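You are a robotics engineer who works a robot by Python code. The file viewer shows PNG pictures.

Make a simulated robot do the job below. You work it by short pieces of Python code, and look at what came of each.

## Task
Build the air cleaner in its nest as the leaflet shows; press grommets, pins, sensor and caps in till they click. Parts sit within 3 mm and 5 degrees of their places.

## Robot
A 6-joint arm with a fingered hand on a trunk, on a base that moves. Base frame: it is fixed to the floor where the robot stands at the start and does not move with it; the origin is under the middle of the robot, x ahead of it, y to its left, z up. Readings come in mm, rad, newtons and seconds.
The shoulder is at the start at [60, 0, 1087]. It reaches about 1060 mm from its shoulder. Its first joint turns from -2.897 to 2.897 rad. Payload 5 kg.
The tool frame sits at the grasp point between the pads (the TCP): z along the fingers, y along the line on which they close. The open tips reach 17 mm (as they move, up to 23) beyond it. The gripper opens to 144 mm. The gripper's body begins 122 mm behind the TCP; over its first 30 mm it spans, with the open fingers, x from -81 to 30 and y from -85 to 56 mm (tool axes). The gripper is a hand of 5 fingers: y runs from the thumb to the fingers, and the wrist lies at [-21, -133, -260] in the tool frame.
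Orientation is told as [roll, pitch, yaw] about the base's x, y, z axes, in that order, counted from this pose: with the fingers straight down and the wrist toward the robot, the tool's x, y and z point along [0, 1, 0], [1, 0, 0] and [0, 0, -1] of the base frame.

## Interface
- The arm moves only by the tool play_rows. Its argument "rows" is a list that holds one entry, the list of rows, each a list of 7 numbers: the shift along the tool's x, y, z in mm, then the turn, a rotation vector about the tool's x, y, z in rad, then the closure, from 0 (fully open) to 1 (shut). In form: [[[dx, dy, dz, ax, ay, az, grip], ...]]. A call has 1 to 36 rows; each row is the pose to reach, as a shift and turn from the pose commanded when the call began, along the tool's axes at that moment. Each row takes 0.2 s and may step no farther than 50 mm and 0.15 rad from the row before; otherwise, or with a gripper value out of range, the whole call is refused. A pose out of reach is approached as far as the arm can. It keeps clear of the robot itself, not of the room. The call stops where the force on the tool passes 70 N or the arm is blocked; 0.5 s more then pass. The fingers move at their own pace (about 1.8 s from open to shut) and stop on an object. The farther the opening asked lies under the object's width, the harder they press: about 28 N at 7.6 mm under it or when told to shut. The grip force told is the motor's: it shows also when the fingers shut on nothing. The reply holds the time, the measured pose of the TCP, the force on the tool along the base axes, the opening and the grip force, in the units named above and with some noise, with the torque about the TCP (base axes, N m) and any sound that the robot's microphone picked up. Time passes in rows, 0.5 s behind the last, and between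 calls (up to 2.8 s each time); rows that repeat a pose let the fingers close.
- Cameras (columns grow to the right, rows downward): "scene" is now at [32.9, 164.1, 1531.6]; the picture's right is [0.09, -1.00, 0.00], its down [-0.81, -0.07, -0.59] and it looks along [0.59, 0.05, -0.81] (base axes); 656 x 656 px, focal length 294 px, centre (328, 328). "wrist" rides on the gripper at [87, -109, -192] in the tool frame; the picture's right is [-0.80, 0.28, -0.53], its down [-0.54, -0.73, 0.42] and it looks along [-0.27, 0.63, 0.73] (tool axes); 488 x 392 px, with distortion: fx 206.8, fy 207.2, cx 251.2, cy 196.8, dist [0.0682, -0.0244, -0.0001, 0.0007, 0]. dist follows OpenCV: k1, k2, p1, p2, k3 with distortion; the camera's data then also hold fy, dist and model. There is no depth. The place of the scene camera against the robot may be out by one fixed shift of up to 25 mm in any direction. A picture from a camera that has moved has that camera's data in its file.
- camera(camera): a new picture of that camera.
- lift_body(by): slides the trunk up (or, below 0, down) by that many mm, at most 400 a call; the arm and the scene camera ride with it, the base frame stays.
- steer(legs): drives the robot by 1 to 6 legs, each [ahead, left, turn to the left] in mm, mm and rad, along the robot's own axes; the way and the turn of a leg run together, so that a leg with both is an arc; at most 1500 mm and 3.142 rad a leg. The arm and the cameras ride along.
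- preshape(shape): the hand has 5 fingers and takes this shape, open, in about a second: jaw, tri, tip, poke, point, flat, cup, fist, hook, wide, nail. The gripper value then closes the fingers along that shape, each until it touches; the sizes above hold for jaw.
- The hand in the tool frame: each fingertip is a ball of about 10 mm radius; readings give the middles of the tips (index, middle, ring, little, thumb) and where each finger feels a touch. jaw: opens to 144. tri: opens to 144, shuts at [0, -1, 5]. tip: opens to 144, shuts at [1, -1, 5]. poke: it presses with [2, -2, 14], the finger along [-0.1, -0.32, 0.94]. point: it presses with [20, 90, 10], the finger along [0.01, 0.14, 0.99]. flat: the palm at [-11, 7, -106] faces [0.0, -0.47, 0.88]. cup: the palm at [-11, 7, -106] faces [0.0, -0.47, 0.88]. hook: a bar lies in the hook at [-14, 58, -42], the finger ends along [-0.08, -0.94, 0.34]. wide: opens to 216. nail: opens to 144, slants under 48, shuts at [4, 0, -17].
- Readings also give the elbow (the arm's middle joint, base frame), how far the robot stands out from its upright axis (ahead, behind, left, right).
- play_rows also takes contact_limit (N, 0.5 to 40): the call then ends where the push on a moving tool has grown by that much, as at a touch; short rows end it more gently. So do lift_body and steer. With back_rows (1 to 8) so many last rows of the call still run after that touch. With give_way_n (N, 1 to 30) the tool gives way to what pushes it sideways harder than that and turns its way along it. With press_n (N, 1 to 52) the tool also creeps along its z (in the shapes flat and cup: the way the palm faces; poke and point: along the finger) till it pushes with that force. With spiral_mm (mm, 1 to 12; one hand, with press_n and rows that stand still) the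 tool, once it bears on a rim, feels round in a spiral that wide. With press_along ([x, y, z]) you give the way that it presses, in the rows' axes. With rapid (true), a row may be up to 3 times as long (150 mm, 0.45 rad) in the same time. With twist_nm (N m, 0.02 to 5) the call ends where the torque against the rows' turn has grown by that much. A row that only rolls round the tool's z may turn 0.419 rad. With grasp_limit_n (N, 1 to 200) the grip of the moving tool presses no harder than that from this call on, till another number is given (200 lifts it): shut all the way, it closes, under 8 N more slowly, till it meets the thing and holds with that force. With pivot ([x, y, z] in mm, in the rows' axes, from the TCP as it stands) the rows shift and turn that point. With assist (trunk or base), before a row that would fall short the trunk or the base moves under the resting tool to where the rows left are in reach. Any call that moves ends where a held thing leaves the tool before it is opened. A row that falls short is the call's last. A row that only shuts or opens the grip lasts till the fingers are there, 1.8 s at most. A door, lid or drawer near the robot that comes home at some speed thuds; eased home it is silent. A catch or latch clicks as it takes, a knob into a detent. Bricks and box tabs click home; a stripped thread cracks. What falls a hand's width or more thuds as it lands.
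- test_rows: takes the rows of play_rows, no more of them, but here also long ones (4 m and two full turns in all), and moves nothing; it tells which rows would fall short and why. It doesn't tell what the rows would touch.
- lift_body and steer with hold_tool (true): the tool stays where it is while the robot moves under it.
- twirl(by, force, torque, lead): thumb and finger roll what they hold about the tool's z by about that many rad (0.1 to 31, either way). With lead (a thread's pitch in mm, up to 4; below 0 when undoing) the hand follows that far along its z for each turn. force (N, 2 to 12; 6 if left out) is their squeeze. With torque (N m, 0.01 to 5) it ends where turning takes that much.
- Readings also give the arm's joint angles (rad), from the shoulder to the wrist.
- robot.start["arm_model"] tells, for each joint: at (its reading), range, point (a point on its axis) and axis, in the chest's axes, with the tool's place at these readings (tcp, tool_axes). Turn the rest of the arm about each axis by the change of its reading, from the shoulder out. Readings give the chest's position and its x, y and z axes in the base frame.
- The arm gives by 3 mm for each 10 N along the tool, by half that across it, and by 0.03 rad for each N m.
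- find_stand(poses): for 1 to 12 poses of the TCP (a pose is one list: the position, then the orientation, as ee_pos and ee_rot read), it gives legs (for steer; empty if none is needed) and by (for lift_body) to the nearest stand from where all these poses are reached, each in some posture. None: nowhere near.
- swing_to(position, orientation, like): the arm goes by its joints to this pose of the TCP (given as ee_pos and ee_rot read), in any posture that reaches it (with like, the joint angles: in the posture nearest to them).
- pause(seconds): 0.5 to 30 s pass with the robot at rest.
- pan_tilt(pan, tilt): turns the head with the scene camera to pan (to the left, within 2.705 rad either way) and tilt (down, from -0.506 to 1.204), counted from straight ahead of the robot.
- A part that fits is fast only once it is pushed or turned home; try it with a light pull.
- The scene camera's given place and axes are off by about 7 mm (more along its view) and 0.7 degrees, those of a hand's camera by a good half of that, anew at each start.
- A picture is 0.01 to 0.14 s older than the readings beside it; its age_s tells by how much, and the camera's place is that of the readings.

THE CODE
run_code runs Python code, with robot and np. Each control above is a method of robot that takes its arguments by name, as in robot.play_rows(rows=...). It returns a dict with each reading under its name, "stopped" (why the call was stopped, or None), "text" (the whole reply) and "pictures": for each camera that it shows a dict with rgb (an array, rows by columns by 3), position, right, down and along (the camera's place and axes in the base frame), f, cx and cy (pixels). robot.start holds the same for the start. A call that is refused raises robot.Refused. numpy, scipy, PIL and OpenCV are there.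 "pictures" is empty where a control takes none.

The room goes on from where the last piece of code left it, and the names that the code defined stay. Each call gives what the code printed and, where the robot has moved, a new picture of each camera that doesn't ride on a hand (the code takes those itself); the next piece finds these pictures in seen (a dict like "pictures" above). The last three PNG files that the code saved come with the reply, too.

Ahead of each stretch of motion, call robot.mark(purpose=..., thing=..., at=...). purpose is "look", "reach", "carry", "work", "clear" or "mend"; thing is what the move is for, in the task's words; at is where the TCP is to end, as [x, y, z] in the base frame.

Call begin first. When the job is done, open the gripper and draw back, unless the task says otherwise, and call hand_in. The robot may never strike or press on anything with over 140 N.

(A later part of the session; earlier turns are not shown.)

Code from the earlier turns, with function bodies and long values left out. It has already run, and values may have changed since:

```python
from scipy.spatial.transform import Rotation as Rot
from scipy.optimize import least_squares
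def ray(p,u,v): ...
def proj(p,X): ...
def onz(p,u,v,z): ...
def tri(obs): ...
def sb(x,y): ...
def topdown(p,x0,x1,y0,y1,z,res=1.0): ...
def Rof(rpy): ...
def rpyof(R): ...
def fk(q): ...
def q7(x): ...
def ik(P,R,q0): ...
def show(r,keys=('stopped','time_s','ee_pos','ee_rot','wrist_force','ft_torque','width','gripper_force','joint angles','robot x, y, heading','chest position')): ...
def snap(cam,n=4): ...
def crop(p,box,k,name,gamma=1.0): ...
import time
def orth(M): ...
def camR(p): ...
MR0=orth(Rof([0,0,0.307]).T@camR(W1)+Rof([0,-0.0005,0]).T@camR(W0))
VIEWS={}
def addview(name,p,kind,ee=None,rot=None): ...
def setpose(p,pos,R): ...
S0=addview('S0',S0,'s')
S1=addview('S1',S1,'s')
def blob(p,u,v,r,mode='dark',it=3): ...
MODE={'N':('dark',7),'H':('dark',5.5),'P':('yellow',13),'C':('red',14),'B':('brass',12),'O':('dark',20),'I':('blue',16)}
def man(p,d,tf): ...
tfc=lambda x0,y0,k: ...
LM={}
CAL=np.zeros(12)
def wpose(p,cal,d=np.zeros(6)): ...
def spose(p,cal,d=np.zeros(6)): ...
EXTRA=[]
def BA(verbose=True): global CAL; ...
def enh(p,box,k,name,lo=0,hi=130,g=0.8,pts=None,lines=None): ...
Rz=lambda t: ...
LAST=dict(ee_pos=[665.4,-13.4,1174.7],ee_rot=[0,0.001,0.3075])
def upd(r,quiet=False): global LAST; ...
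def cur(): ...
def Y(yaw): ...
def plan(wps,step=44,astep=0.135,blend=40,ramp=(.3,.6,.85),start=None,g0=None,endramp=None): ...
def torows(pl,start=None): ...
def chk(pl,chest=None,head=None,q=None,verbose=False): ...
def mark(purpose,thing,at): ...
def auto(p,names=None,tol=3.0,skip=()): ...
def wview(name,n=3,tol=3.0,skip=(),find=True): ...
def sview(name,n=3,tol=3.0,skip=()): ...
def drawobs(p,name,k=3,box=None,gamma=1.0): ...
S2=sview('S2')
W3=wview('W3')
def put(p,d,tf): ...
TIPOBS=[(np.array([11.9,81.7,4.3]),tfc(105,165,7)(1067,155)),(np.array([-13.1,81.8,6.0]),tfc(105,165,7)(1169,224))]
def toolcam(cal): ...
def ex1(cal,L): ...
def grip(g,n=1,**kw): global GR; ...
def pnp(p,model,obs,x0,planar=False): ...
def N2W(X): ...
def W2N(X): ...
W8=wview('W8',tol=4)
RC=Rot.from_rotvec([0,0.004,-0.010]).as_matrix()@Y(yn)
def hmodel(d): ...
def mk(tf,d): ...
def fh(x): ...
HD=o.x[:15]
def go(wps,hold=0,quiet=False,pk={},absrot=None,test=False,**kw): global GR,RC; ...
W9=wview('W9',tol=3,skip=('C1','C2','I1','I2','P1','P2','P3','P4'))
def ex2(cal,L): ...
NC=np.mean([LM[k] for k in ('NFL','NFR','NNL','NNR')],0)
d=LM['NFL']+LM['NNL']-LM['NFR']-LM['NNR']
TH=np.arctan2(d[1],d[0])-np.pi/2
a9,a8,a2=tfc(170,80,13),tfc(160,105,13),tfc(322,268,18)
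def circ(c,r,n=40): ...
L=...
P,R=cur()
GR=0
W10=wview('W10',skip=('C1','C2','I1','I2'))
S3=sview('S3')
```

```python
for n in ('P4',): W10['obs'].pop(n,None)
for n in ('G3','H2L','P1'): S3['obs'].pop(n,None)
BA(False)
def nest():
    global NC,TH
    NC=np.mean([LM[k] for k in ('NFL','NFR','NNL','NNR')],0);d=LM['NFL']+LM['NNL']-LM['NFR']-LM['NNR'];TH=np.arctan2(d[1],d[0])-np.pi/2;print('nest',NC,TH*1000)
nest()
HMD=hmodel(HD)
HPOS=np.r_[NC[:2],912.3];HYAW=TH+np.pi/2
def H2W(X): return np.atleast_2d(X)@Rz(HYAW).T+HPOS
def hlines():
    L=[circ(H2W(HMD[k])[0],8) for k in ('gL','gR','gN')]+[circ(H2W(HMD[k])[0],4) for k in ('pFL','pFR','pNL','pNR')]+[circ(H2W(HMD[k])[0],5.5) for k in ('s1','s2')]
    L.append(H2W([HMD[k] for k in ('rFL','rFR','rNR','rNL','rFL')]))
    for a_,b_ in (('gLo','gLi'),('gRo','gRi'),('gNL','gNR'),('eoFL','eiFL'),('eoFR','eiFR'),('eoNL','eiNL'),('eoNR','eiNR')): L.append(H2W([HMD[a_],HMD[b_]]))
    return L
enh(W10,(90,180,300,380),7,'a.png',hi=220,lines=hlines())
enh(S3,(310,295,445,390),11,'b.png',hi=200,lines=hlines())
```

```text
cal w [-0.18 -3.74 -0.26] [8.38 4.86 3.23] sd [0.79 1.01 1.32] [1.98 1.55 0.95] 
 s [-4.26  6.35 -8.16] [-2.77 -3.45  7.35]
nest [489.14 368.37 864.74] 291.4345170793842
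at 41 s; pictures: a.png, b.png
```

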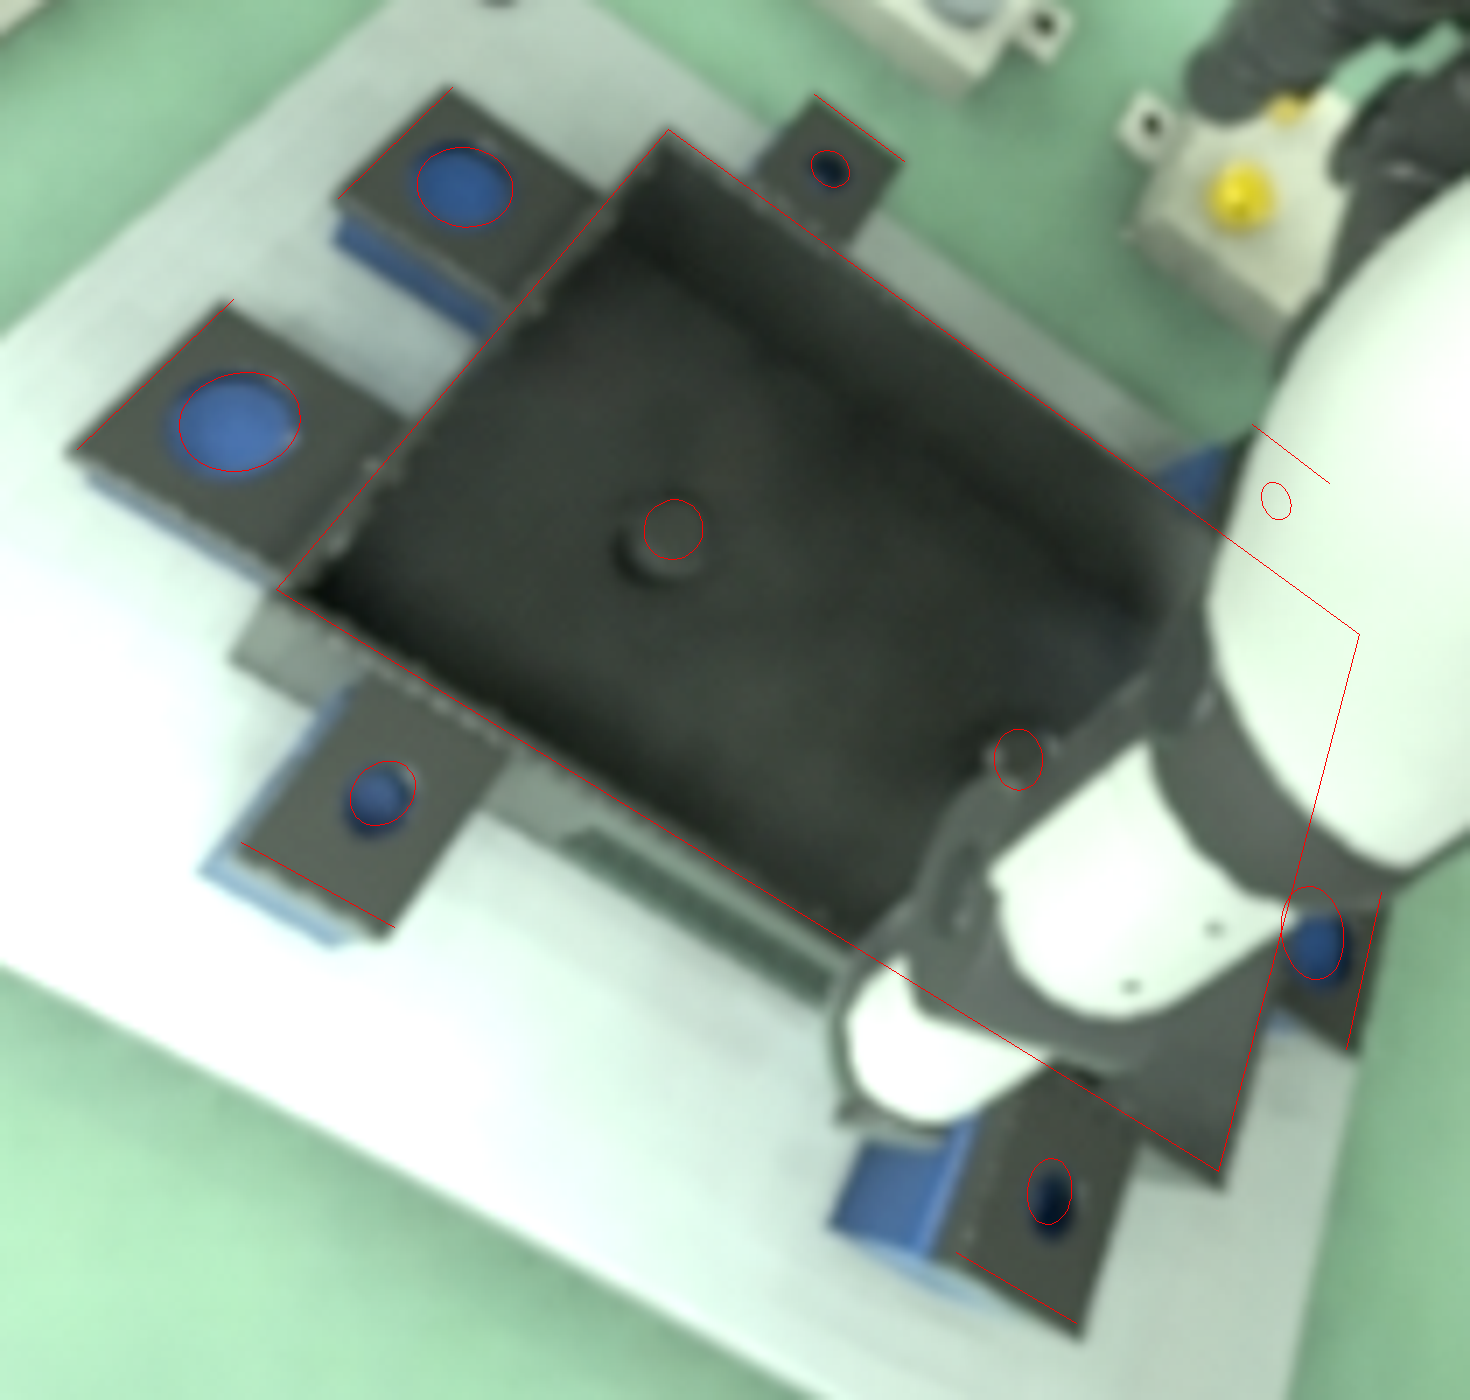

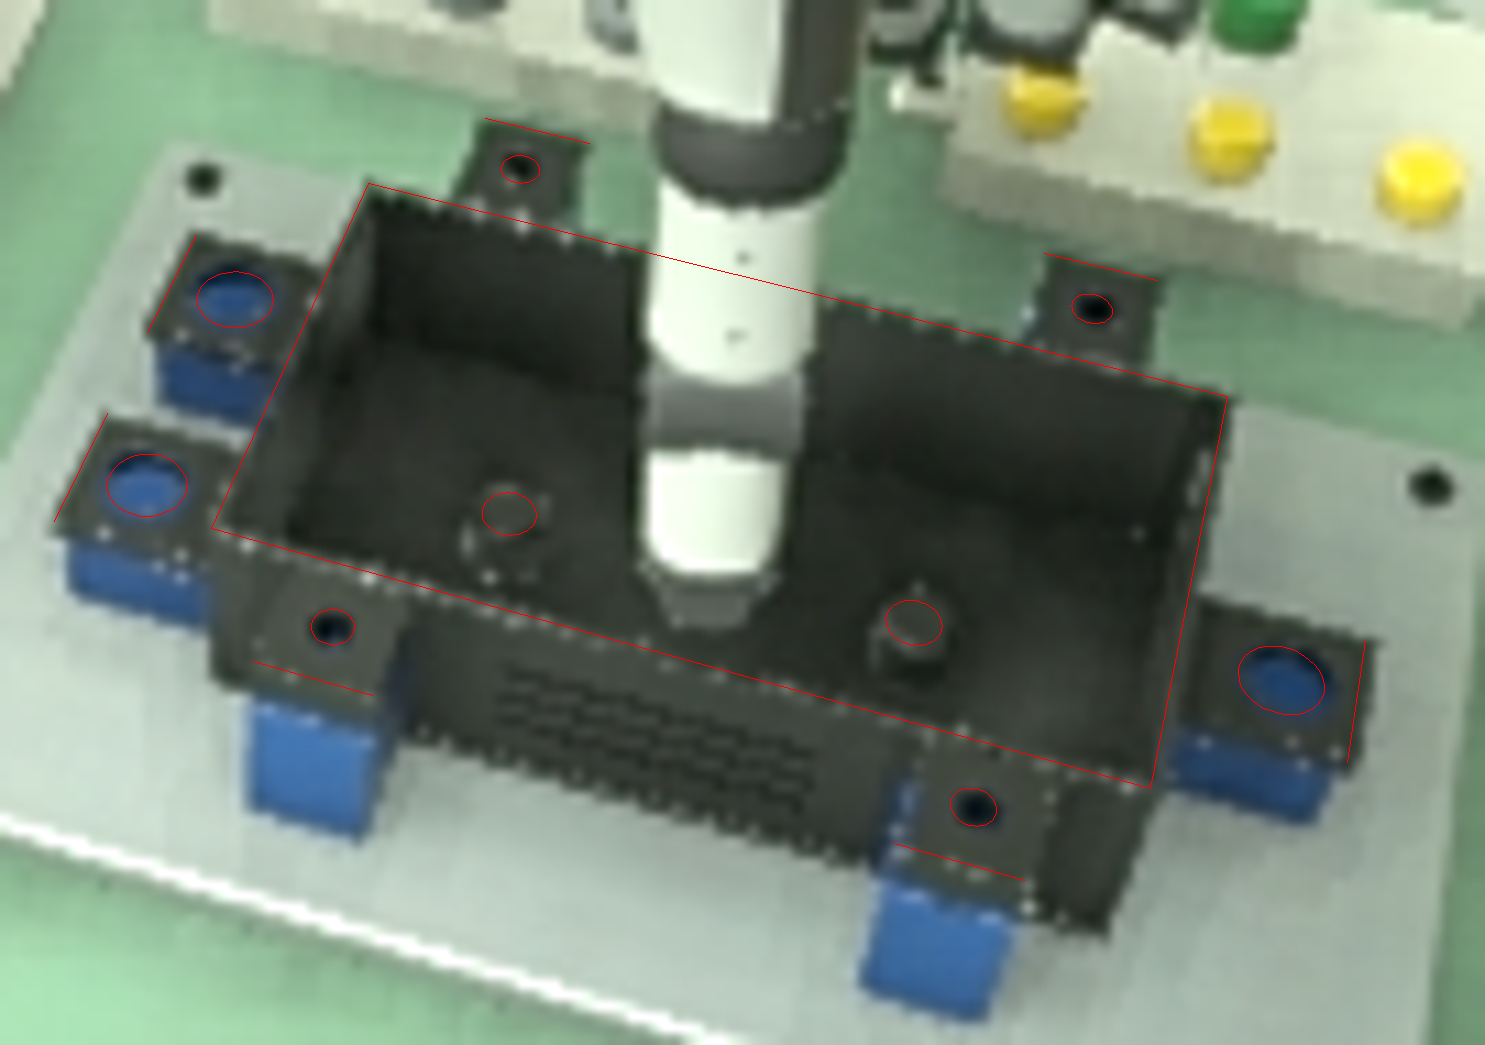

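```python
HO2=[(W10,mk(tfc(90,180,7),dict(pFL=(379,801),pFR=(830,169),rFR=(669,130),rFL=(275,593),eoFL=(234,851),eiFL=(388,940),eoFR=(817,95),eiFR=(906,163),gL=(234,426),gR=(464,187),gLo=(68,450),gLi=(226,301),gRo=(450,86),gRi=(334,199),rNL=(1226,1190),pNL=(1053,1201),eoNL=(1083,1340),gNL=(1357,1056),bFL=(227,658)))),
(S3,mk(tfc(310,295,11),dict(pFL=(332,627),pFR=(521,168),pNL=(975,808),pNR=(1094,309),gL=(146,486),gR=(235,299),gN=(1286,682),rNR=(1231,397),rFR=(370,182),gNR=(1378,640),bNL=(1108,938))))]
def fh2(x):
    m=hmodel(x[:15]);return np.r_[np.concatenate([(proj(p,np.array([m[k] for k in o])@Rz(x[18]).T+x[15:18])-np.array(list(o.values()))).ravel() for p,o in HO2])/.4,(x[:15]-HD)/.6]
o=least_squares(fh2,np.r_[HD,HPOS,HYAW],loss='soft_l1');print(o.x[:15],W2N(o.x[15:18]),(o.x[18]-np.pi/2-TH)*1000,np.sqrt(np.mean(o.fun**2)))
HD2=o.x[:15];HMD=hmodel(HD2);HPOS=o.x[15:18];HYAW=o.x[18]
for k in ('gL','gR','gN','s1','s2','pFL','pFR','pNL','pNR'): print(k,W2N(H2W(HMD[k])[0]))
def gw(w): return float(np.clip(1-w/144.,0,1))
PH=np.radians(38)
T=np.r_[LM['G3'][:2],905]
mark('reach','grommet',T)
go([(T+[-8,-5,40],Y(TH+PH),gw(45)),(T,None,gw(36))],pk=dict(blend=30),hold=1,absrot=True);print(LAST['fingertips'])
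W11=wview('W11',skip=('C1','C2','I1','I2'));drawobs(W11,'a.png',gamma=.8)
P,R=cur();enh(W11,(190,180,320,310),10,'b.png',hi=255,g=.8,pts=P+np.array(LAST['fingertips'])[[0,4]]@R.T,lines=[circ(LM['G3'],11.5)])
```

```text
[ 88.77  48.86  59.65  62.91  48.15  71.09  75.37 110.3   26.8  -20.97 124.73  14.78  41.58 -33.47  47.9 ] [ -1.37  -0.34 914.07] -0.6028846681513933 0.6108315141785343
gL [-28.11 109.98 893.1 ]
gR [ 25.49 109.95 893.1 ]
gN [  -1.44 -110.64  893.1 ]
s1 [ -1.35  41.24 880.59]
s2 [ -1.4  -41.91 880.59]
pFL [-64.25  59.36 914.07]
pFR [ 61.57  59.28 914.07]
pNL [-64.32 -59.95 914.07]
pNR [ 61.5  -60.03 914.07]
t 44.8 pos [629.1, 467.4, 904.9] rot [0.001, -0.006, 0.956] F [0.8, -0.2, -0.2] T [0.01, 0.02, 0.02] w 36.3 gf 0.1 q [-0.384, 0.12, 0.0, 1.843, 0.134, 0.654, -0.637] chest z 939.2  
  >> ["joints allow a turn about the tool's z of: [0.0, -1.745]"]
   err [ 3.4  -0.67 -0.1 ] [ 5.48 -2.65  1.34] vs cmd [ 5.48 -2.65  1.34]
[[-0.2, 27.5, 6.5], [-11.6, -6.0, -67.7], [-35.0, -9.6, -78.0], [-52.6, -11.3, -88.1], [0.0, -29.2, 3.8]]
W11 ['NFL', 'H1L', 'H2L', 'P1', 'P2', 'B1', 'B3', 'G1', 'G2', 'G3']
at 45 s; pictures: scene, a.png, b.png
```

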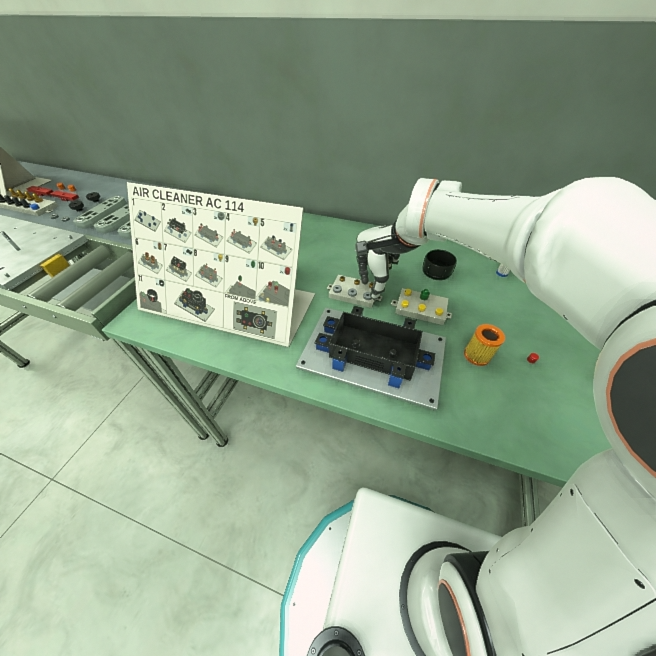

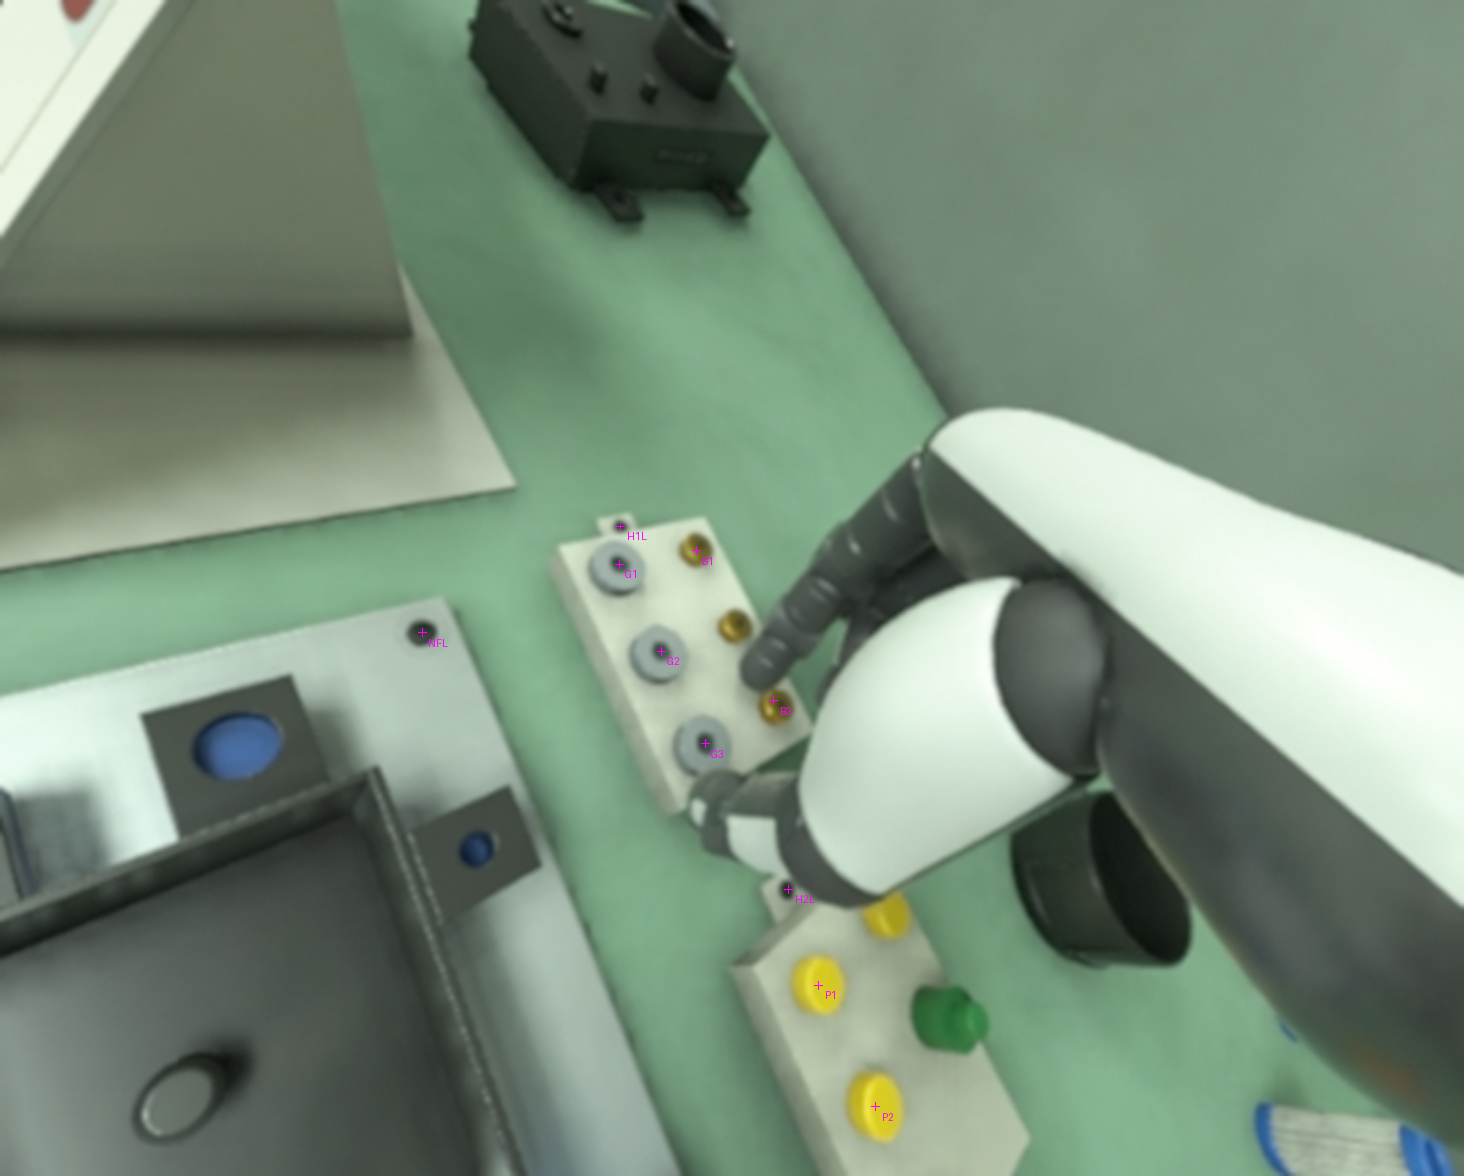

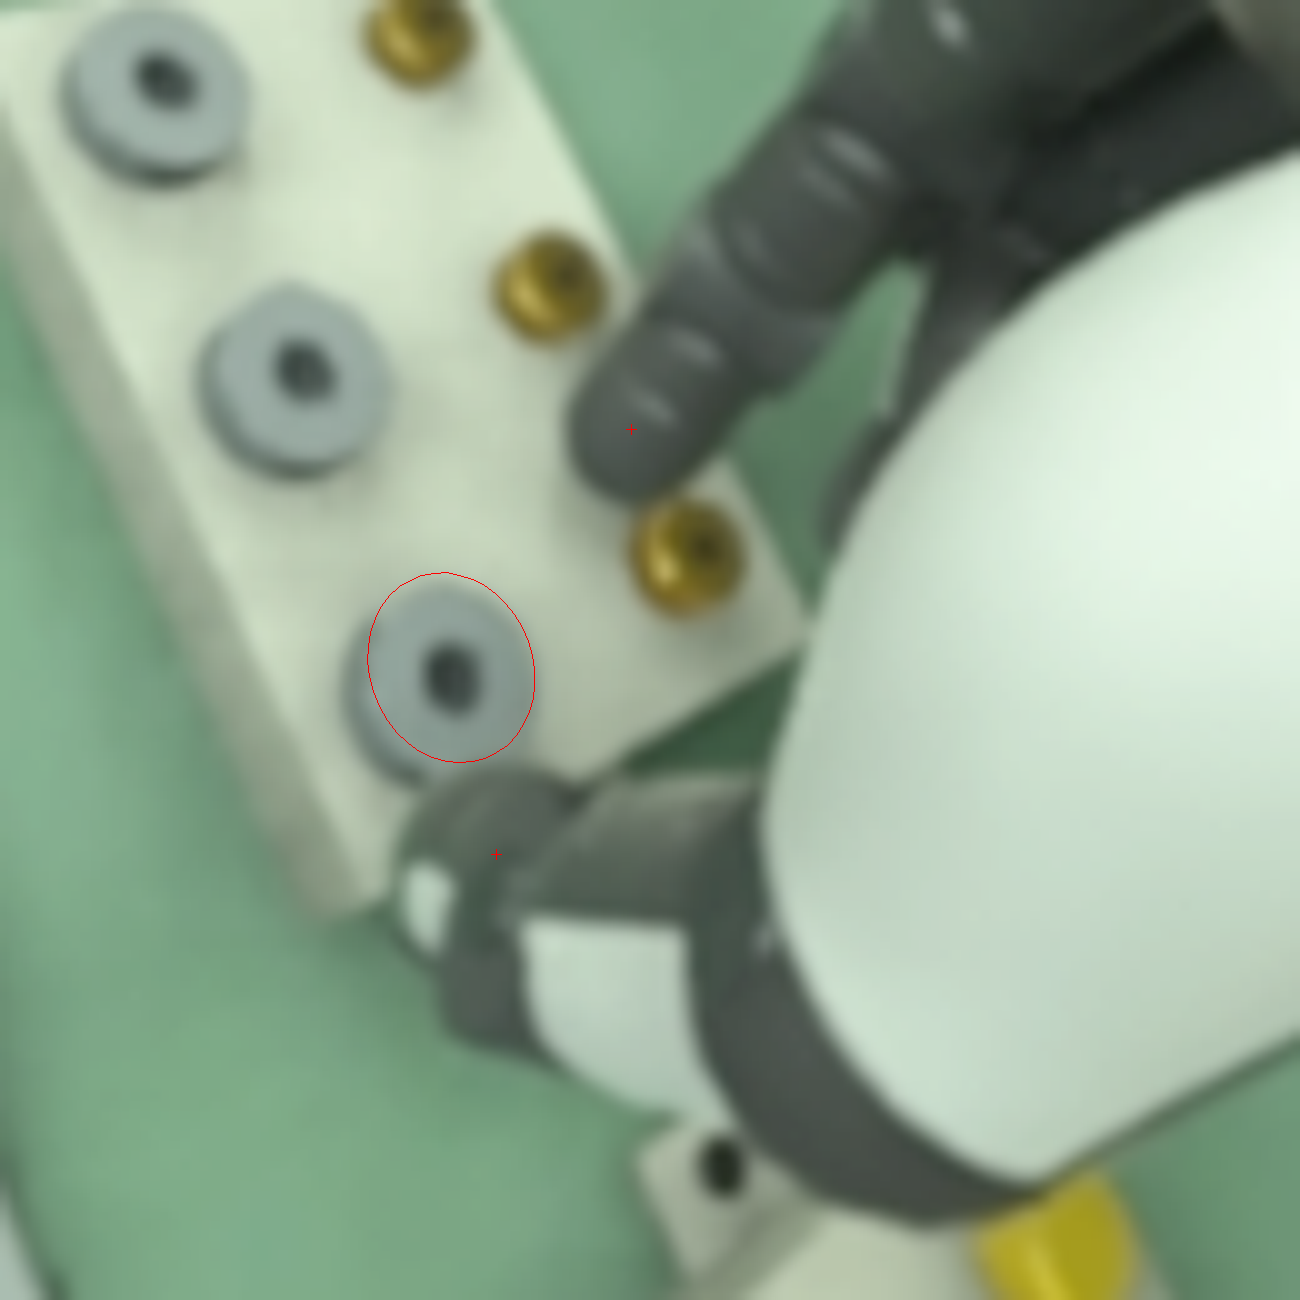

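```python
W11['obs'].pop('B3')
TIPOBS.append((np.array([-0.2,27.5,6.5]),tfc(190,180,10)(636,432)))
TIPOBS.append((np.array([0.0,-29.2,3.8]),tfc(190,180,10)(500,868)))
def refit_housing():
    global HD2,HMD,HPOS,HYAW
    o=least_squares(fh2,np.r_[HD2,HPOS,HYAW],loss='soft_l1');HD2=o.x[:15];HMD=hmodel(HD2);HPOS=o.x[15:18];HYAW=o.x[18];print('housing',W2N(HPOS),(HYAW-np.pi/2-TH)*1000)
HO2.append((W11,mk(tfc(0,0,3),dict(gR=(238,745),gRo=(291,676),gRi=(141,715),rFR=(378,766),pFR=(478,848),eoFR=(510,787),eiFR=(542,865)))))
BA(False);nest();refit_housing()
print(proj(toolcam(CAL),[t[0] for t in TIPOBS])-np.array([t[1] for t in TIPOBS]))
print(LM['G3'],LM['B3'],W11['d'])
P,R=cur()
T=np.r_[LM['G3'][:2],883]
go([(T+[0,0,13],Y(TH+PH),gw(34)),(T,None,None)],pk=dict(step=4,blend=3,ramp=(1,)),contact_limit=3);print(LAST['fingertips'])
W12=wview('W12',find=False)
P,R=cur();enh(W12,(190,180,320,310),10,'b.png',hi=255,g=.8,pts=P+np.array(LAST['fingertips'])[[0,4]]@R.T,lines=[circ(LM['G3'],11.5)])
print('G3 in tool',R.T@(LM['G3']-P))
```

```text
cal w [-0.67 -1.78  1.04] [5.55 3.88 3.08] sd [0.54 0.61 0.97] [1.64 1.29 0.85] 
 s [-3.51  4.67 -6.52] [-5.49 -3.02  8.34]
nest [490.36 367.84 863.11] 290.3447664868262
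housing [ -0.71  -0.4  911.69] -0.37407522800125825
[[ 0.5  -0.88]
 [-0.73 -0.34]
 [-0.39 -0.13]
 [-0.52 -0.71]]
[626.65 467.41 876.26] [668.79 479.79 873.33] [ 0.06  0.17  0.2   0.    0.   -0.  ]
t 46.4 pos [623.7, 467.2, 884.6] rot [-0.003, 0.004, 0.954] F [-1.0, 0.4, 1.9] T [0.05, 0.02, 0.02] w 34.9 gf 0.1 q [-0.393, 0.134, 0.0, 1.876, 0.148, 0.609, -0.628] chest z 939.2  
  >> ['touch: [[4.1, 29.4, 17.7], -, -, -, -]', "joints allow a turn about the tool's z of: [0.0, -1.745]"]
   err [-2.95 -0.21  1.6 ] [-5.   -0.13  0.44] vs cmd [-0.62 -2.25  1.52]
[[-0.2, 27.5, 6.5], [-11.6, -6.0, -67.7], [-35.0, -9.6, -78.0], [-52.6, -11.3, -88.1], [0.0, -29.2, 3.8]]
G3 in tool [-2.26  1.92  8.34]
at 46 s; pictures: scene, b.png
```

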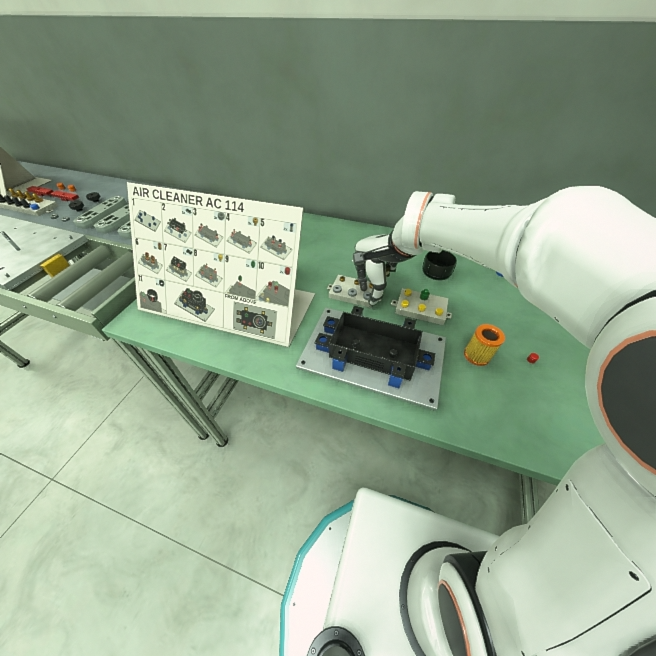

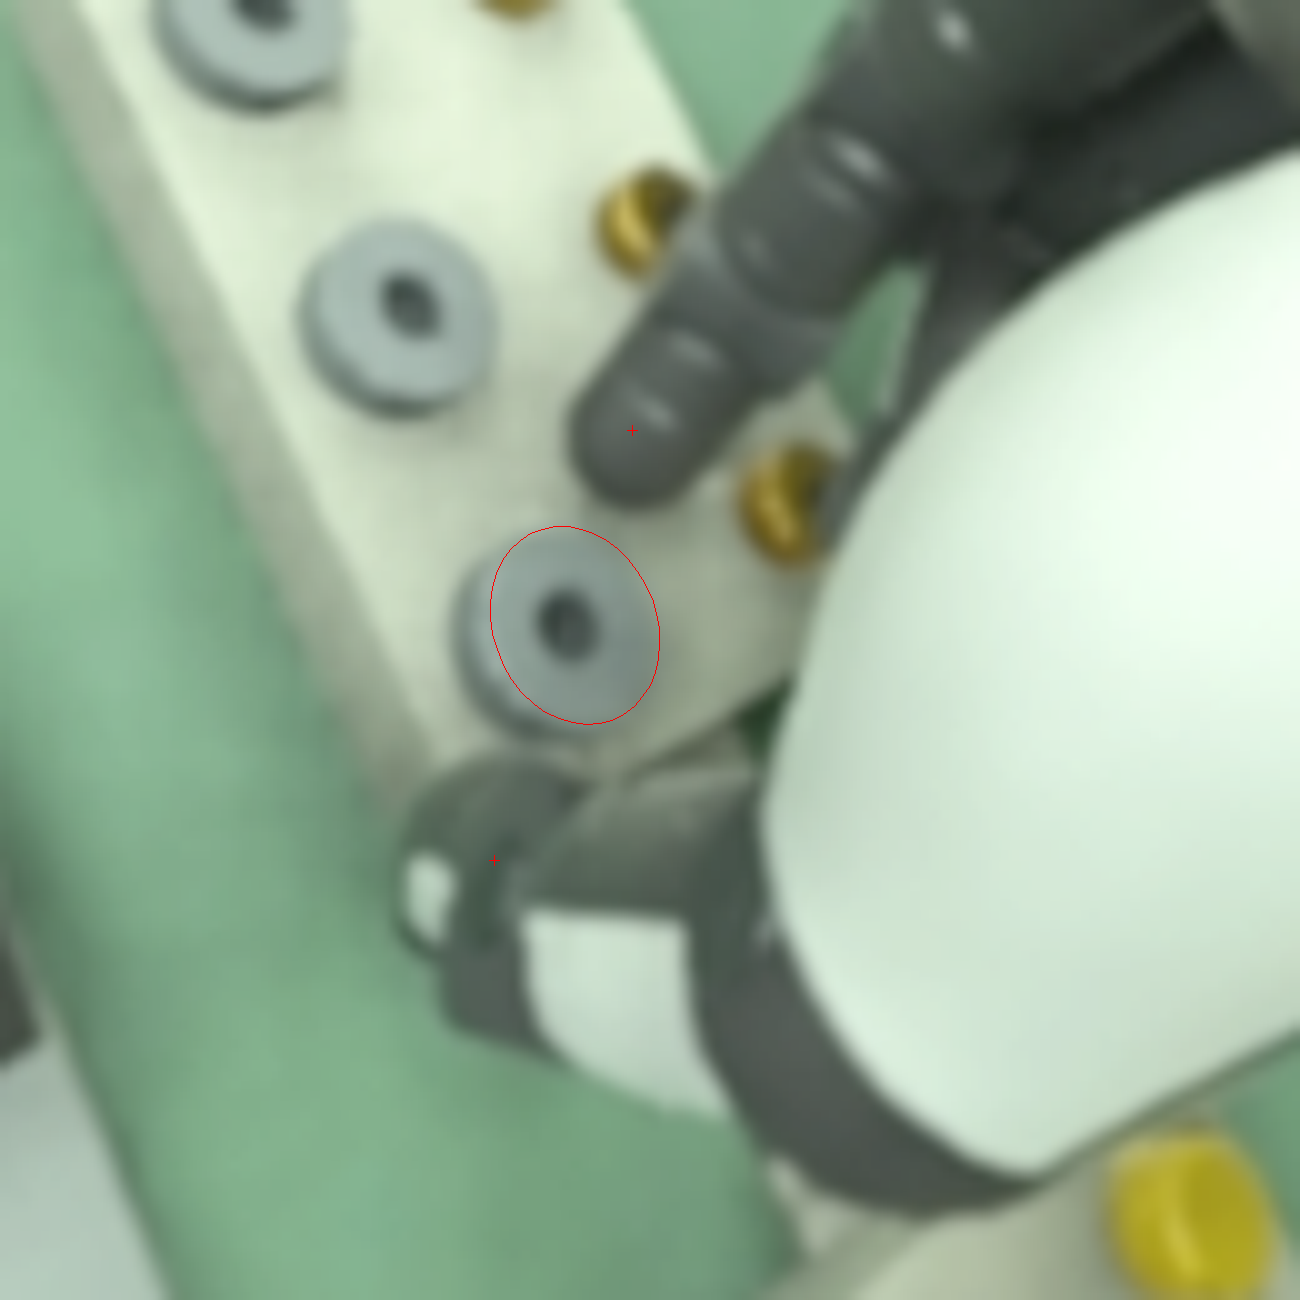

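```python
import re,ast
def tipsat(row):
    t=robot.test_rows(rows=[[list(map(float,row))]])['text']
    m=re.search(r'base frame\): (\[\[.*\]\])',t);return (np.array(ast.literal_eval(m.group(1))) if m else None),t
t0=time.time()
X,t=tipsat([0,0,0,0,0,0,GR]);print(t,time.time()-t0)
P,R=cur();print(P+np.array(LAST['fingertips'])@R.T)
X,t=tipsat([0,0,-1000,0,0,0,GR]);print(t)
X,t=tipsat([300,0,0,0,0,0,GR]);print(t)
print(LAST['text'])
```

```text
every row is in reach
fingertips at the last pose, as now bent (base frame): [[639.0, 489.0, 877.0], [630.0, 455.0, 950.0], [646.0, 439.0, 961.0], [659.0, 428.0, 971.0], [607.0, 443.0, 879.0]] 0.17647600173950195
[[639.77 489.48 877.99]
 [629.68 455.93 952.36]
 [646.69 439.51 962.74]
 [660.06 428.   972.9 ]
 [606.81 443.36 880.92]]
would fall short: row 1 (row 1: the arm is stretched; short by 599.0 mm and 0.0 rad; no clear posture reaches the last pose from here; with assist the robot looks for a place from which the rows are in reach)
fingertips at the last pose, as now bent (base frame): [[640.0, 491.0, 1877.0], [630.0, 458.0, 1950.0], [647.0, 441.0, 1961.0], [660.0, 430.0, 1971.0], [607.0, 446.0, 1879.0]]
every row is in reach
fingertips at the last pose, as now bent (base frame): [[394.0, 663.0, 877.0], [385.0, 629.0, 950.0], [402.0, 612.0, 961.0], [414.0, 601.0, 971.0], [362.0, 617.0, 879.0]]
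time_s: 46.4
ee_pos: [623.7, 467.2, 884.6]
ee_rot: [-0.003, 0.004, 0.954]
wrist_force: [-1.0, 0.4, 1.9]
ft_torque: [0.05, 0.02, 0.02]
width: 34.9
gripper_force: 0.1
shape: tip
fingertips: [[-0.2, 27.5, 6.5], [-11.6, -6.0, -67.7], [-35.0, -9.6, -78.0], [-52.6, -11.3, -88.1], [0.0, -29.2, 3.8]]
touch: [[4.1, 29.4, 17.7], -, -, -, -]
joint angles: [-0.393, 0.134, 0.0, 1.876, 0.148, 0.609, -0.628]
elbow: [265.8, 96.2, 1286.0]
joints allow a turn about the tool's z of: [0.0, -1.745]
trunk travel left (down, up): [-349.0, 241.0]
robot x, y, heading: [146.6, 23.2, 0.307]
stands out: [671.0, 319.0, 337.0, 319.0]
chest position: [146.1, 22.9, 939.2]
chest axes: [[0.953, 0.3031, -0.0007], [-0.3031, 0.953, -0.001], [0.0004, 0.0011, 1.0]]
head pan, tilt: [0.33, 0.85]
at 46 s; pictures: scene
```

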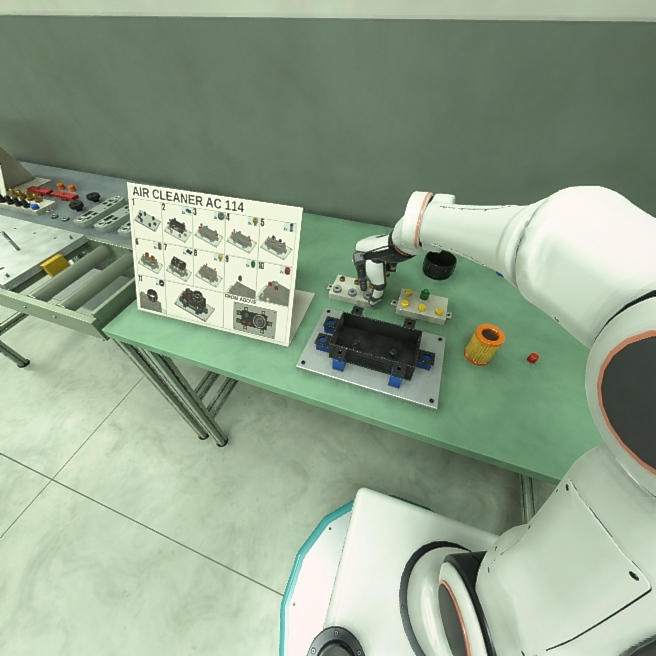

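```python
def getcmd():
    tips=np.array(LAST['fingertips']);A=[];B=[]
    for sh in ([1500.3,0.1,0.7],[-1500.6,0.4,0.2],[0.8,1500.2,0.5],[0.3,-1500.7,0.9],[0.5,0.6,1500.4],[0.1,0.9,-1500.1]):
        X,t=tipsat(sh+[0,0,0,GR]);A.append(tips+sh);B.append(X)
    A=np.concatenate(A);B=np.concatenate(B);a0,b0=A.mean(0),B.mean(0)
    R=orth((B-b0).T@(A-a0));res=(B-b0)-(A-a0)@R.T
    return b0-R@a0,R,res.reshape(6,5,3).mean(0)
t0=time.time();PC,RC2,res=getcmd();print(PC,rpyof(RC2)*1000,rpyof(RC)*1000,res,time.time()-t0)
for n,v in VIEWS.items():
    if v['kind']=='w': print(n,v['Rt'].T@(v['pos0']-v['ee']),Rot.from_matrix(v['Rt'].T@v['R0']@MR0.T).as_rotvec()*2000)
for i in range(3):
    r=robot.camera(camera='wrist');p=r['pictures']['wrist'];print(p['position'],p['age_s'])
print(W12['pos0'])
```

```text
Traceback (most recent call last):
  File "code35", line 9, in <module>
    t0=time.time();PC,RC2,res=getcmd();print(PC,rpyof(RC2)*1000,rpyof(RC)*1000,res,time.time()-t0)
                              ~~~~~~^^
  File "code35", line 5, in getcmd
    X,t=tipsat(sh+[0,0,0,GR]);A.append(tips+sh);B.append(X)
        ~~~~~~^^^^^^^^^^^^^^^
  File "code34", line 4, in tipsat
    t=robot.test_rows(rows=[[list(map(float,row))]])['text']
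      ~~~~~~~~~~~~~~~^^^^^^^^^^^^^^^^^^^^^^^^^^^^^^^
Refused: 1500.3 is not a number from -1500 to 1500
at 46 s; pictures: none, as the robot has not moved
```

```python
def getcmd():
    tips=np.array(LAST['fingertips']);A=[];B=[]
    for sh in ([1400.3,0.1,0.7],[-1400.6,0.4,0.2],[0.8,1400.2,0.5],[0.3,-1400.7,0.9],[0.5,0.6,1400.4],[0.1,0.9,-1400.1]):
        X,t=tipsat(sh+[0,0,0,GR]);A.append(tips+sh);B.append(X)
    A=np.concatenate(A);B=np.concatenate(B);a0,b0=A.mean(0),B.mean(0)
    R=orth((B-b0).T@(A-a0));res=(B-b0)-(A-a0)@R.T
    return b0-R@a0,R,res.reshape(6,5,3).mean(0)
t0=time.time();PC,RC2,res=getcmd();print(PC,rpyof(RC2)*1000,rpyof(RC)*1000,res,time.time()-t0)
for n,v in VIEWS.items():
    if v['kind']=='w': print(n,v['Rt'].T@(v['pos0']-v['ee']),Rot.from_matrix(v['Rt'].T@v['R0']@MR0.T).as_rotvec()*2000)
for i in range(3):
    r=robot.camera(camera='wrist');p=r['pictures']['wrist'];print(p['position'],p['age_s'])
print(W12['pos0'])
```

```text
[623.35 466.96 882.97] [ -0.91   1.94 954.34] [ -1.24   4.64 952.79] [[-0.2  -0.11  0.68]
 [ 0.51 -0.17 -0.59]
 [-0.01  0.1   0.08]
 [-0.72 -0.02 -0.04]
 [ 0.41  0.2  -0.13]] 5.73688530921936
W0 [  87.52 -107.81 -190.84] [0.71 0.61 0.73]
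W1 [  87.9  -109.48 -192.88] [-1.21 -0.61 -0.23]
W2 [  87.55 -109.87 -191.65] [ 0.94 -0.03  0.28]
W3 [  87.13 -109.05 -190.87] [ 1.93 -1.51  2.67]
W4 [  86.7  -109.34 -191.53] [-0.46  0.6  -1.15]
W5 [  87.05 -108.95 -191.29] [-0.33  1.57  3.88]
W6 [  86.75 -109.6  -192.08] [1.03 1.92 1.48]
W7 [  86.79 -109.59 -192.07] [1.45 0.3  0.8 ]
W8 [  88.52 -109.49 -188.77] [-1.96  1.11 -2.27]
W9 [  85.9  -109.95 -190.98] [-1.86 -1.92  2.52]
W10 [  84.68 -109.05 -191.83] [ 0.71  1.71 -0.73]
W11 [  88.24 -109.63 -191.92] [ 2.82 -0.18  1.18]
W12 [  86.5  -108.97 -191.56] [-0.33  1.87  0.48]
[ 490.2  429.2 1076.4] 0.035
[ 490.2  429.2 1076.4] 0.035
[ 490.2  429.2 1076.4] 0.035
[ 490.2  429.2 1076.4]
at 46 s; pictures: scene
```

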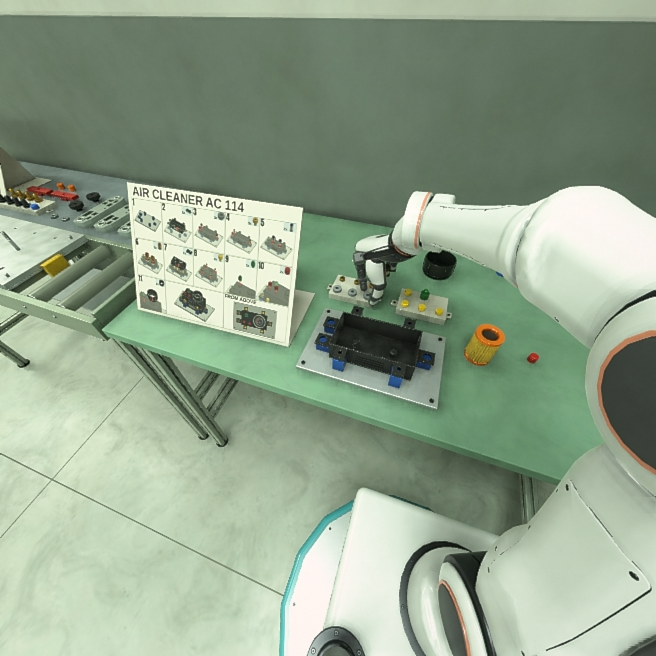

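```python
from scipy.sparse import lil_matrix
def BA(verbose=False):
    global CAL
    vs=[v for v in VIEWS.values() if len(v['obs'])>=2]
    cnt={}
    for v in vs:
        for n in v['obs']: cnt.setdefault(n,[]).append(v)
    ns=[n for n in cnt if len(cnt[n])>=2]
    for n in ns:
        if n not in LM: LM[n]=tri([(v,*v['obs'][n]) for v in cnt[n]])[0]
    x=np.r_[CAL,np.concatenate([v.get('d',np.zeros(6)) for v in vs]),np.concatenate([LM[n] for n in ns])]
    ix={n:i for i,n in enumerate(ns)};nv=len(vs);o3=12+6*nv
    ks=[[n for n in v['obs'] if n in ix] for v in vs]
    def fv(x,i):
        v=vs[i];d=x[12+6*i:18+6*i];X=x[o3:].reshape(-1,3);k=ks[i]
        setpose(v,*(wpose if v['kind']=='w' else spose)(v,x[:12],d))
        sp=v.get('sig',1)
        pr=d/(np.r_[.3*sp,.3*sp,.3*sp,[.0009*sp**.5]*3] if v['kind']=='w' else np.r_[3,3,3,.004,.004,.004])
        e=proj(v,X[[ix[n] for n in k]])-np.array([v['obs'][n] for n in k])
        sg=np.array([.2 if n[0] in 'NH' else (.3 if n[0] in 'PCG' else .6) for n in k])[:,None]
        return np.r_[pr,(e/sg).ravel()],e
    def fg(x):
        cal=x[:12];X=x[o3:].reshape(-1,3);out=[cal/np.r_[4,4,4,.007,.007,.007,14,14,14,.012,.012,.012]]
        for grp in ('N','H','P','B'):
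            z=np.array([X[ix[n],2] for n in ns if n[0]==grp])
            if len(z)>1: out.append((z-z.mean())/.1)
        L={n:X[ix[n]] for n in ns}
        for fn in EXTRA: out.append(fn(cal,L))
        return np.concatenate(out)
    def jac(fn,x,idx):
        r=fn(x);J=np.zeros((len(r),len(idx)))
        for c,j in enumerate(idx):
            y=x.copy();y[j]+=1e-5;J[:,c]=(fn(y)-r)/1e-5
        return r,J
    for it in range(5):
        H=np.zeros((len(x),len(x)));g=np.zeros(len(x))
        blocks=[(lambda y,i=i:fv(y,i)[0],list(range(0,6) if vs[i]['kind']=='w' else range(6,12))+list(range(12+6*i,18+6*i))+[o3+3*ix[n]+c for n in ks[i] for c in range(3)]) for i in range(nv)]
        blocks.append((fg,list(range(12))+list(range(o3,len(x)))))
        for fn,idx in blocks:
            r,J=jac(fn,x,idx);w=1/np.sqrt(1+(r/2)**2)
            H[np.ix_(idx,idx)]+=J.T@(J*w[:,None]);g[idx]+=J.T@(w*r)
        dx=-np.linalg.solve(H,g);x=x+dx
        if np.abs(dx).max()<.02: break
    CAL=x[:12];sd=np.sqrt(np.diag(np.linalg.inv(H)))
    for n,X in zip(ns,x[o3:].reshape(-1,3)): LM[n]=X
    print('cal w',CAL[:3],CAL[3:6]*1000,'sd',sd[:3],sd[3:6]*1000)
    for i,v in enumerate(vs):
        v['d']=x[12+6*i:18+6*i];e=fv(x,i)[1]
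        if verbose is True or (verbose and i>=nv-verbose): print(v['name'],len(e),'rms %.2f'%np.sqrt(np.mean(e**2)),{n:np.round(q,1).tolist() for n,q in zip(ks[i],e) if np.abs(q).max()>.7},v['d'][:3],v['d'][3:]*1000)
    for v in VIEWS.values():
        if len(v['obs'])<2: setpose(v,*(wpose if v['kind']=='w' else spose)(v,CAL))
for v in (W3,W8,W11,W9): v['sig']=4
print(auto(W12,skip=('C1','C2','I1','I2','B2','B3','P4','H2L','H1R')))
BA(True);nest();refit_housing()
P,R=cur();print('G3',LM['G3'],'in tool',R.T@(LM['G3']-P))
drawobs(W12,'a.png',2)
```

```text
['NFL', 'H1L', 'P1', 'P2', 'B1', 'G1', 'G2', 'G3']
cal w [-1.47 -0.21  1.77] [3.93 1.11 2.6 ] sd [0.61 0.73 1.04] [1.76 1.43 0.93]
S0 29 rms 0.12 {} [-3.08 -1.11  0.81] [-0.59  0.92 -0.31]
S1 30 rms 0.11 {} [1.07 0.94 0.34] [ 0.08  0.95 -0.13]
W0 6 rms 0.22 {} [ 0.15 -0.1   0.01] [-0.25 -0.28 -0.89]
W1 24 rms 0.24 {'KrNL': [-0.7, -0.2], 'Ks2': [0.7, -0.1]} [0.03 0.4  0.13] [ 1.56 -0.22 -0.05]
S2 32 rms 0.20 {'KrNL': [1.0, -0.3]} [ 0.53  0.47 -0.2 ] [0.71 0.38 0.34]
W2 21 rms 0.21 {'KrFL': [1.0, -0.0]} [-0.51 -0.23 -0.1 ] [-0.44  0.34  0.18]
W3 9 rms 0.14 {} [ 0.58  1.35 -1.99] [ 0.04 -0.63  0.94]
W8 8 rms 0.10 {} [-0.8   1.82 -0.14] [0.22 0.41 0.96]
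W9 11 rms 0.13 {} [-1.05  0.67 -0.01] [-0.6   0.49  0.11]
W10 12 rms 0.14 {} [ 0.06 -0.91 -0.14] [-0.79 -0.1   0.37]
S3 12 rms 0.07 {} [-0.07  0.94 -0.57] [ 0.44 -0.56 -0.22]
W11 9 rms 0.12 {} [-0.75  0.31  0.1 ] [ 0.35  0.52 -0.9 ]
W12 8 rms 0.14 {} [0.31 0.26 0.19] [-0.   -0.07  0.01]
nest [490.66 368.43 861.46] 290.35109928910697
housing [ -0.53  -0.42 910.41] 0.8071662294426574
G3 [627.21 468.3  874.3 ] in tool [-2.2   2.97 10.3 ]
at 46 s; pictures: a.png
```

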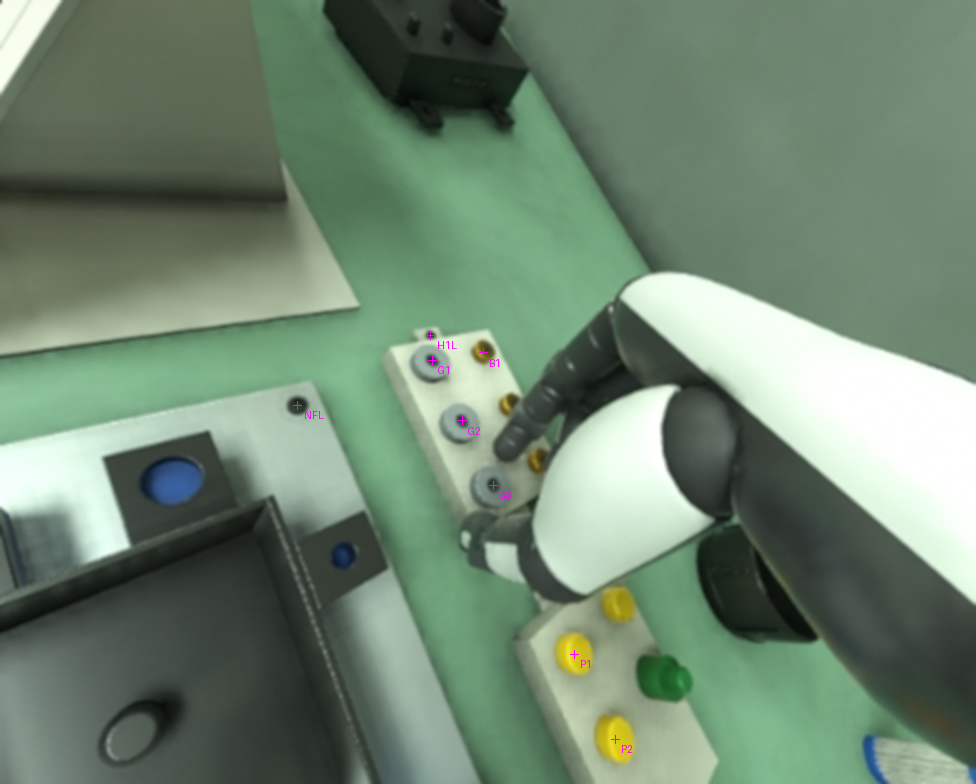

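```python
RC=RC2;DIRTY=False
def cmd():
    global PC,RC,DIRTY
    if DIRTY: PC,RC,_=getcmd();DIRTY=False
    return PC.copy(),RC.copy()
def play(pl,hold=0,quiet=False,**kw):
    global GR,PC,RC,DIRTY
    rows=torows(pl,cmd());rows+=[rows[-1]]*hold
    assert len(rows)<=36,len(rows)
    r=robot.play_rows(rows=[rows],**kw);GR=pl[-1][2];upd(r,quiet)
    PC,RC=np.array(pl[-1][0]),pl[-1][1]
    if r['stopped'] or any(k in kw for k in ('press_n','give_way_n','assist','pivot')) or 'short' in r['text']: DIRTY=True
    if not quiet: print('   err',np.array(r['ee_pos'])-pl[-1][0],Rot.from_matrix(Rof(r['ee_rot'])@pl[-1][1].T).as_rotvec()*1000,'tips',r['fingertips'][0],r['fingertips'][4])
    return r
def go(wps,hold=0,quiet=False,pk={},test=False,**kw):
    pl=plan(wps,start=cmd(),**pk)
    if test:
        chk(pl);print(robot.test_rows(rows=[torows(pl,cmd())])['text'].split('\n')[0]);return pl
    return play(pl,hold,quiet,**kw)
def grip(g,n=1,**kw):
    P,R=cmd();return play([(P,R,float(g))]*n,**kw)
def TR(yaw,tilt=0): return Y(yaw)@Rot.from_rotvec([tilt,0,0]).as_matrix()
def look(name,box=(190,180,320,310),k=8,fn='b.png',lines=None,pts=None,g=.8,hi=255,find=False,**kw):
    p=wview(name,find=find,**kw);P,R=cur();t=P+np.array(LAST['fingertips'])[[0,4]]@R.T
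    enh(p,box,k,fn,hi=hi,g=g,pts=t if pts is None else np.r_[t,pts],lines=lines);return p
TL=-0.05
Rg=TR(TH+PH,TL)
T=LM['G3']-Rg@[0,-0.3,10];T[2]=882.6;T[:2]+=[-0.3,-0.3]
mark('reach','grommet',T)
P,R=cmd()
play([((P+T)/2+[0,0,1.2],TR(TH+PH,TL/2),GR),(T+[0,0,.5],Rg,GR),(T,Rg,GR),(T,Rg,GR)],press_n=5)
grip(1.0,1,grasp_limit_n=14)
W13=look('W13',lines=[circ(LM['G3'],11.5)])
```

```text
t 47.4 pos [627.9, 469.0, 882.2] rot [0.001, -0.054, 0.957] F [-0.9, 0.2, 4.7] T [0.1, -0.06, 0.04] w 36.0 gf 0.1 q [-0.38, 0.115, 0.0, 1.923, 0.267, 0.525, -0.705] chest z 939.2  
  >> ['touch: [[4.9, 29.6, 17.3], -, -, -, [-0.9, -27.3, 15.2]]', "joints allow a turn about the tool's z of: [0.0, -1.745]"]
   err [ 1.11  1.16 -0.4 ] [ 3.84 -1.49  3.48] tips [0.5, 25.7, 5.0] [0.0, -29.2, 3.8]
t 48.1 pos [627.4, 467.6, 883.0] rot [-0.001, -0.052, 0.956] F [-0.4, -1.0, 6.0] T [-0.07, -0.01, -0.04] w 25.7 gf 0.1 q [-0.38, 0.115, 0.0, 1.922, 0.262, 0.527, -0.7] chest z 939.2  
  >> ['mean force: [-1.1, 0.1, 5.93]', 'touch: [[5.3, 25.9, 18.3], -, -, -, [-0.2, -25.6, 16.2]]', "joints allow a turn about the tool's z of: [0.0, -1.745]"]
   err [-0.39 -0.12  2.95] [ 1.13 -1.97  2.48] tips [0.3, 24.1, 5.7] [0.2, -23.2, 5.3]
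at 48 s; pictures: scene, b.png
```

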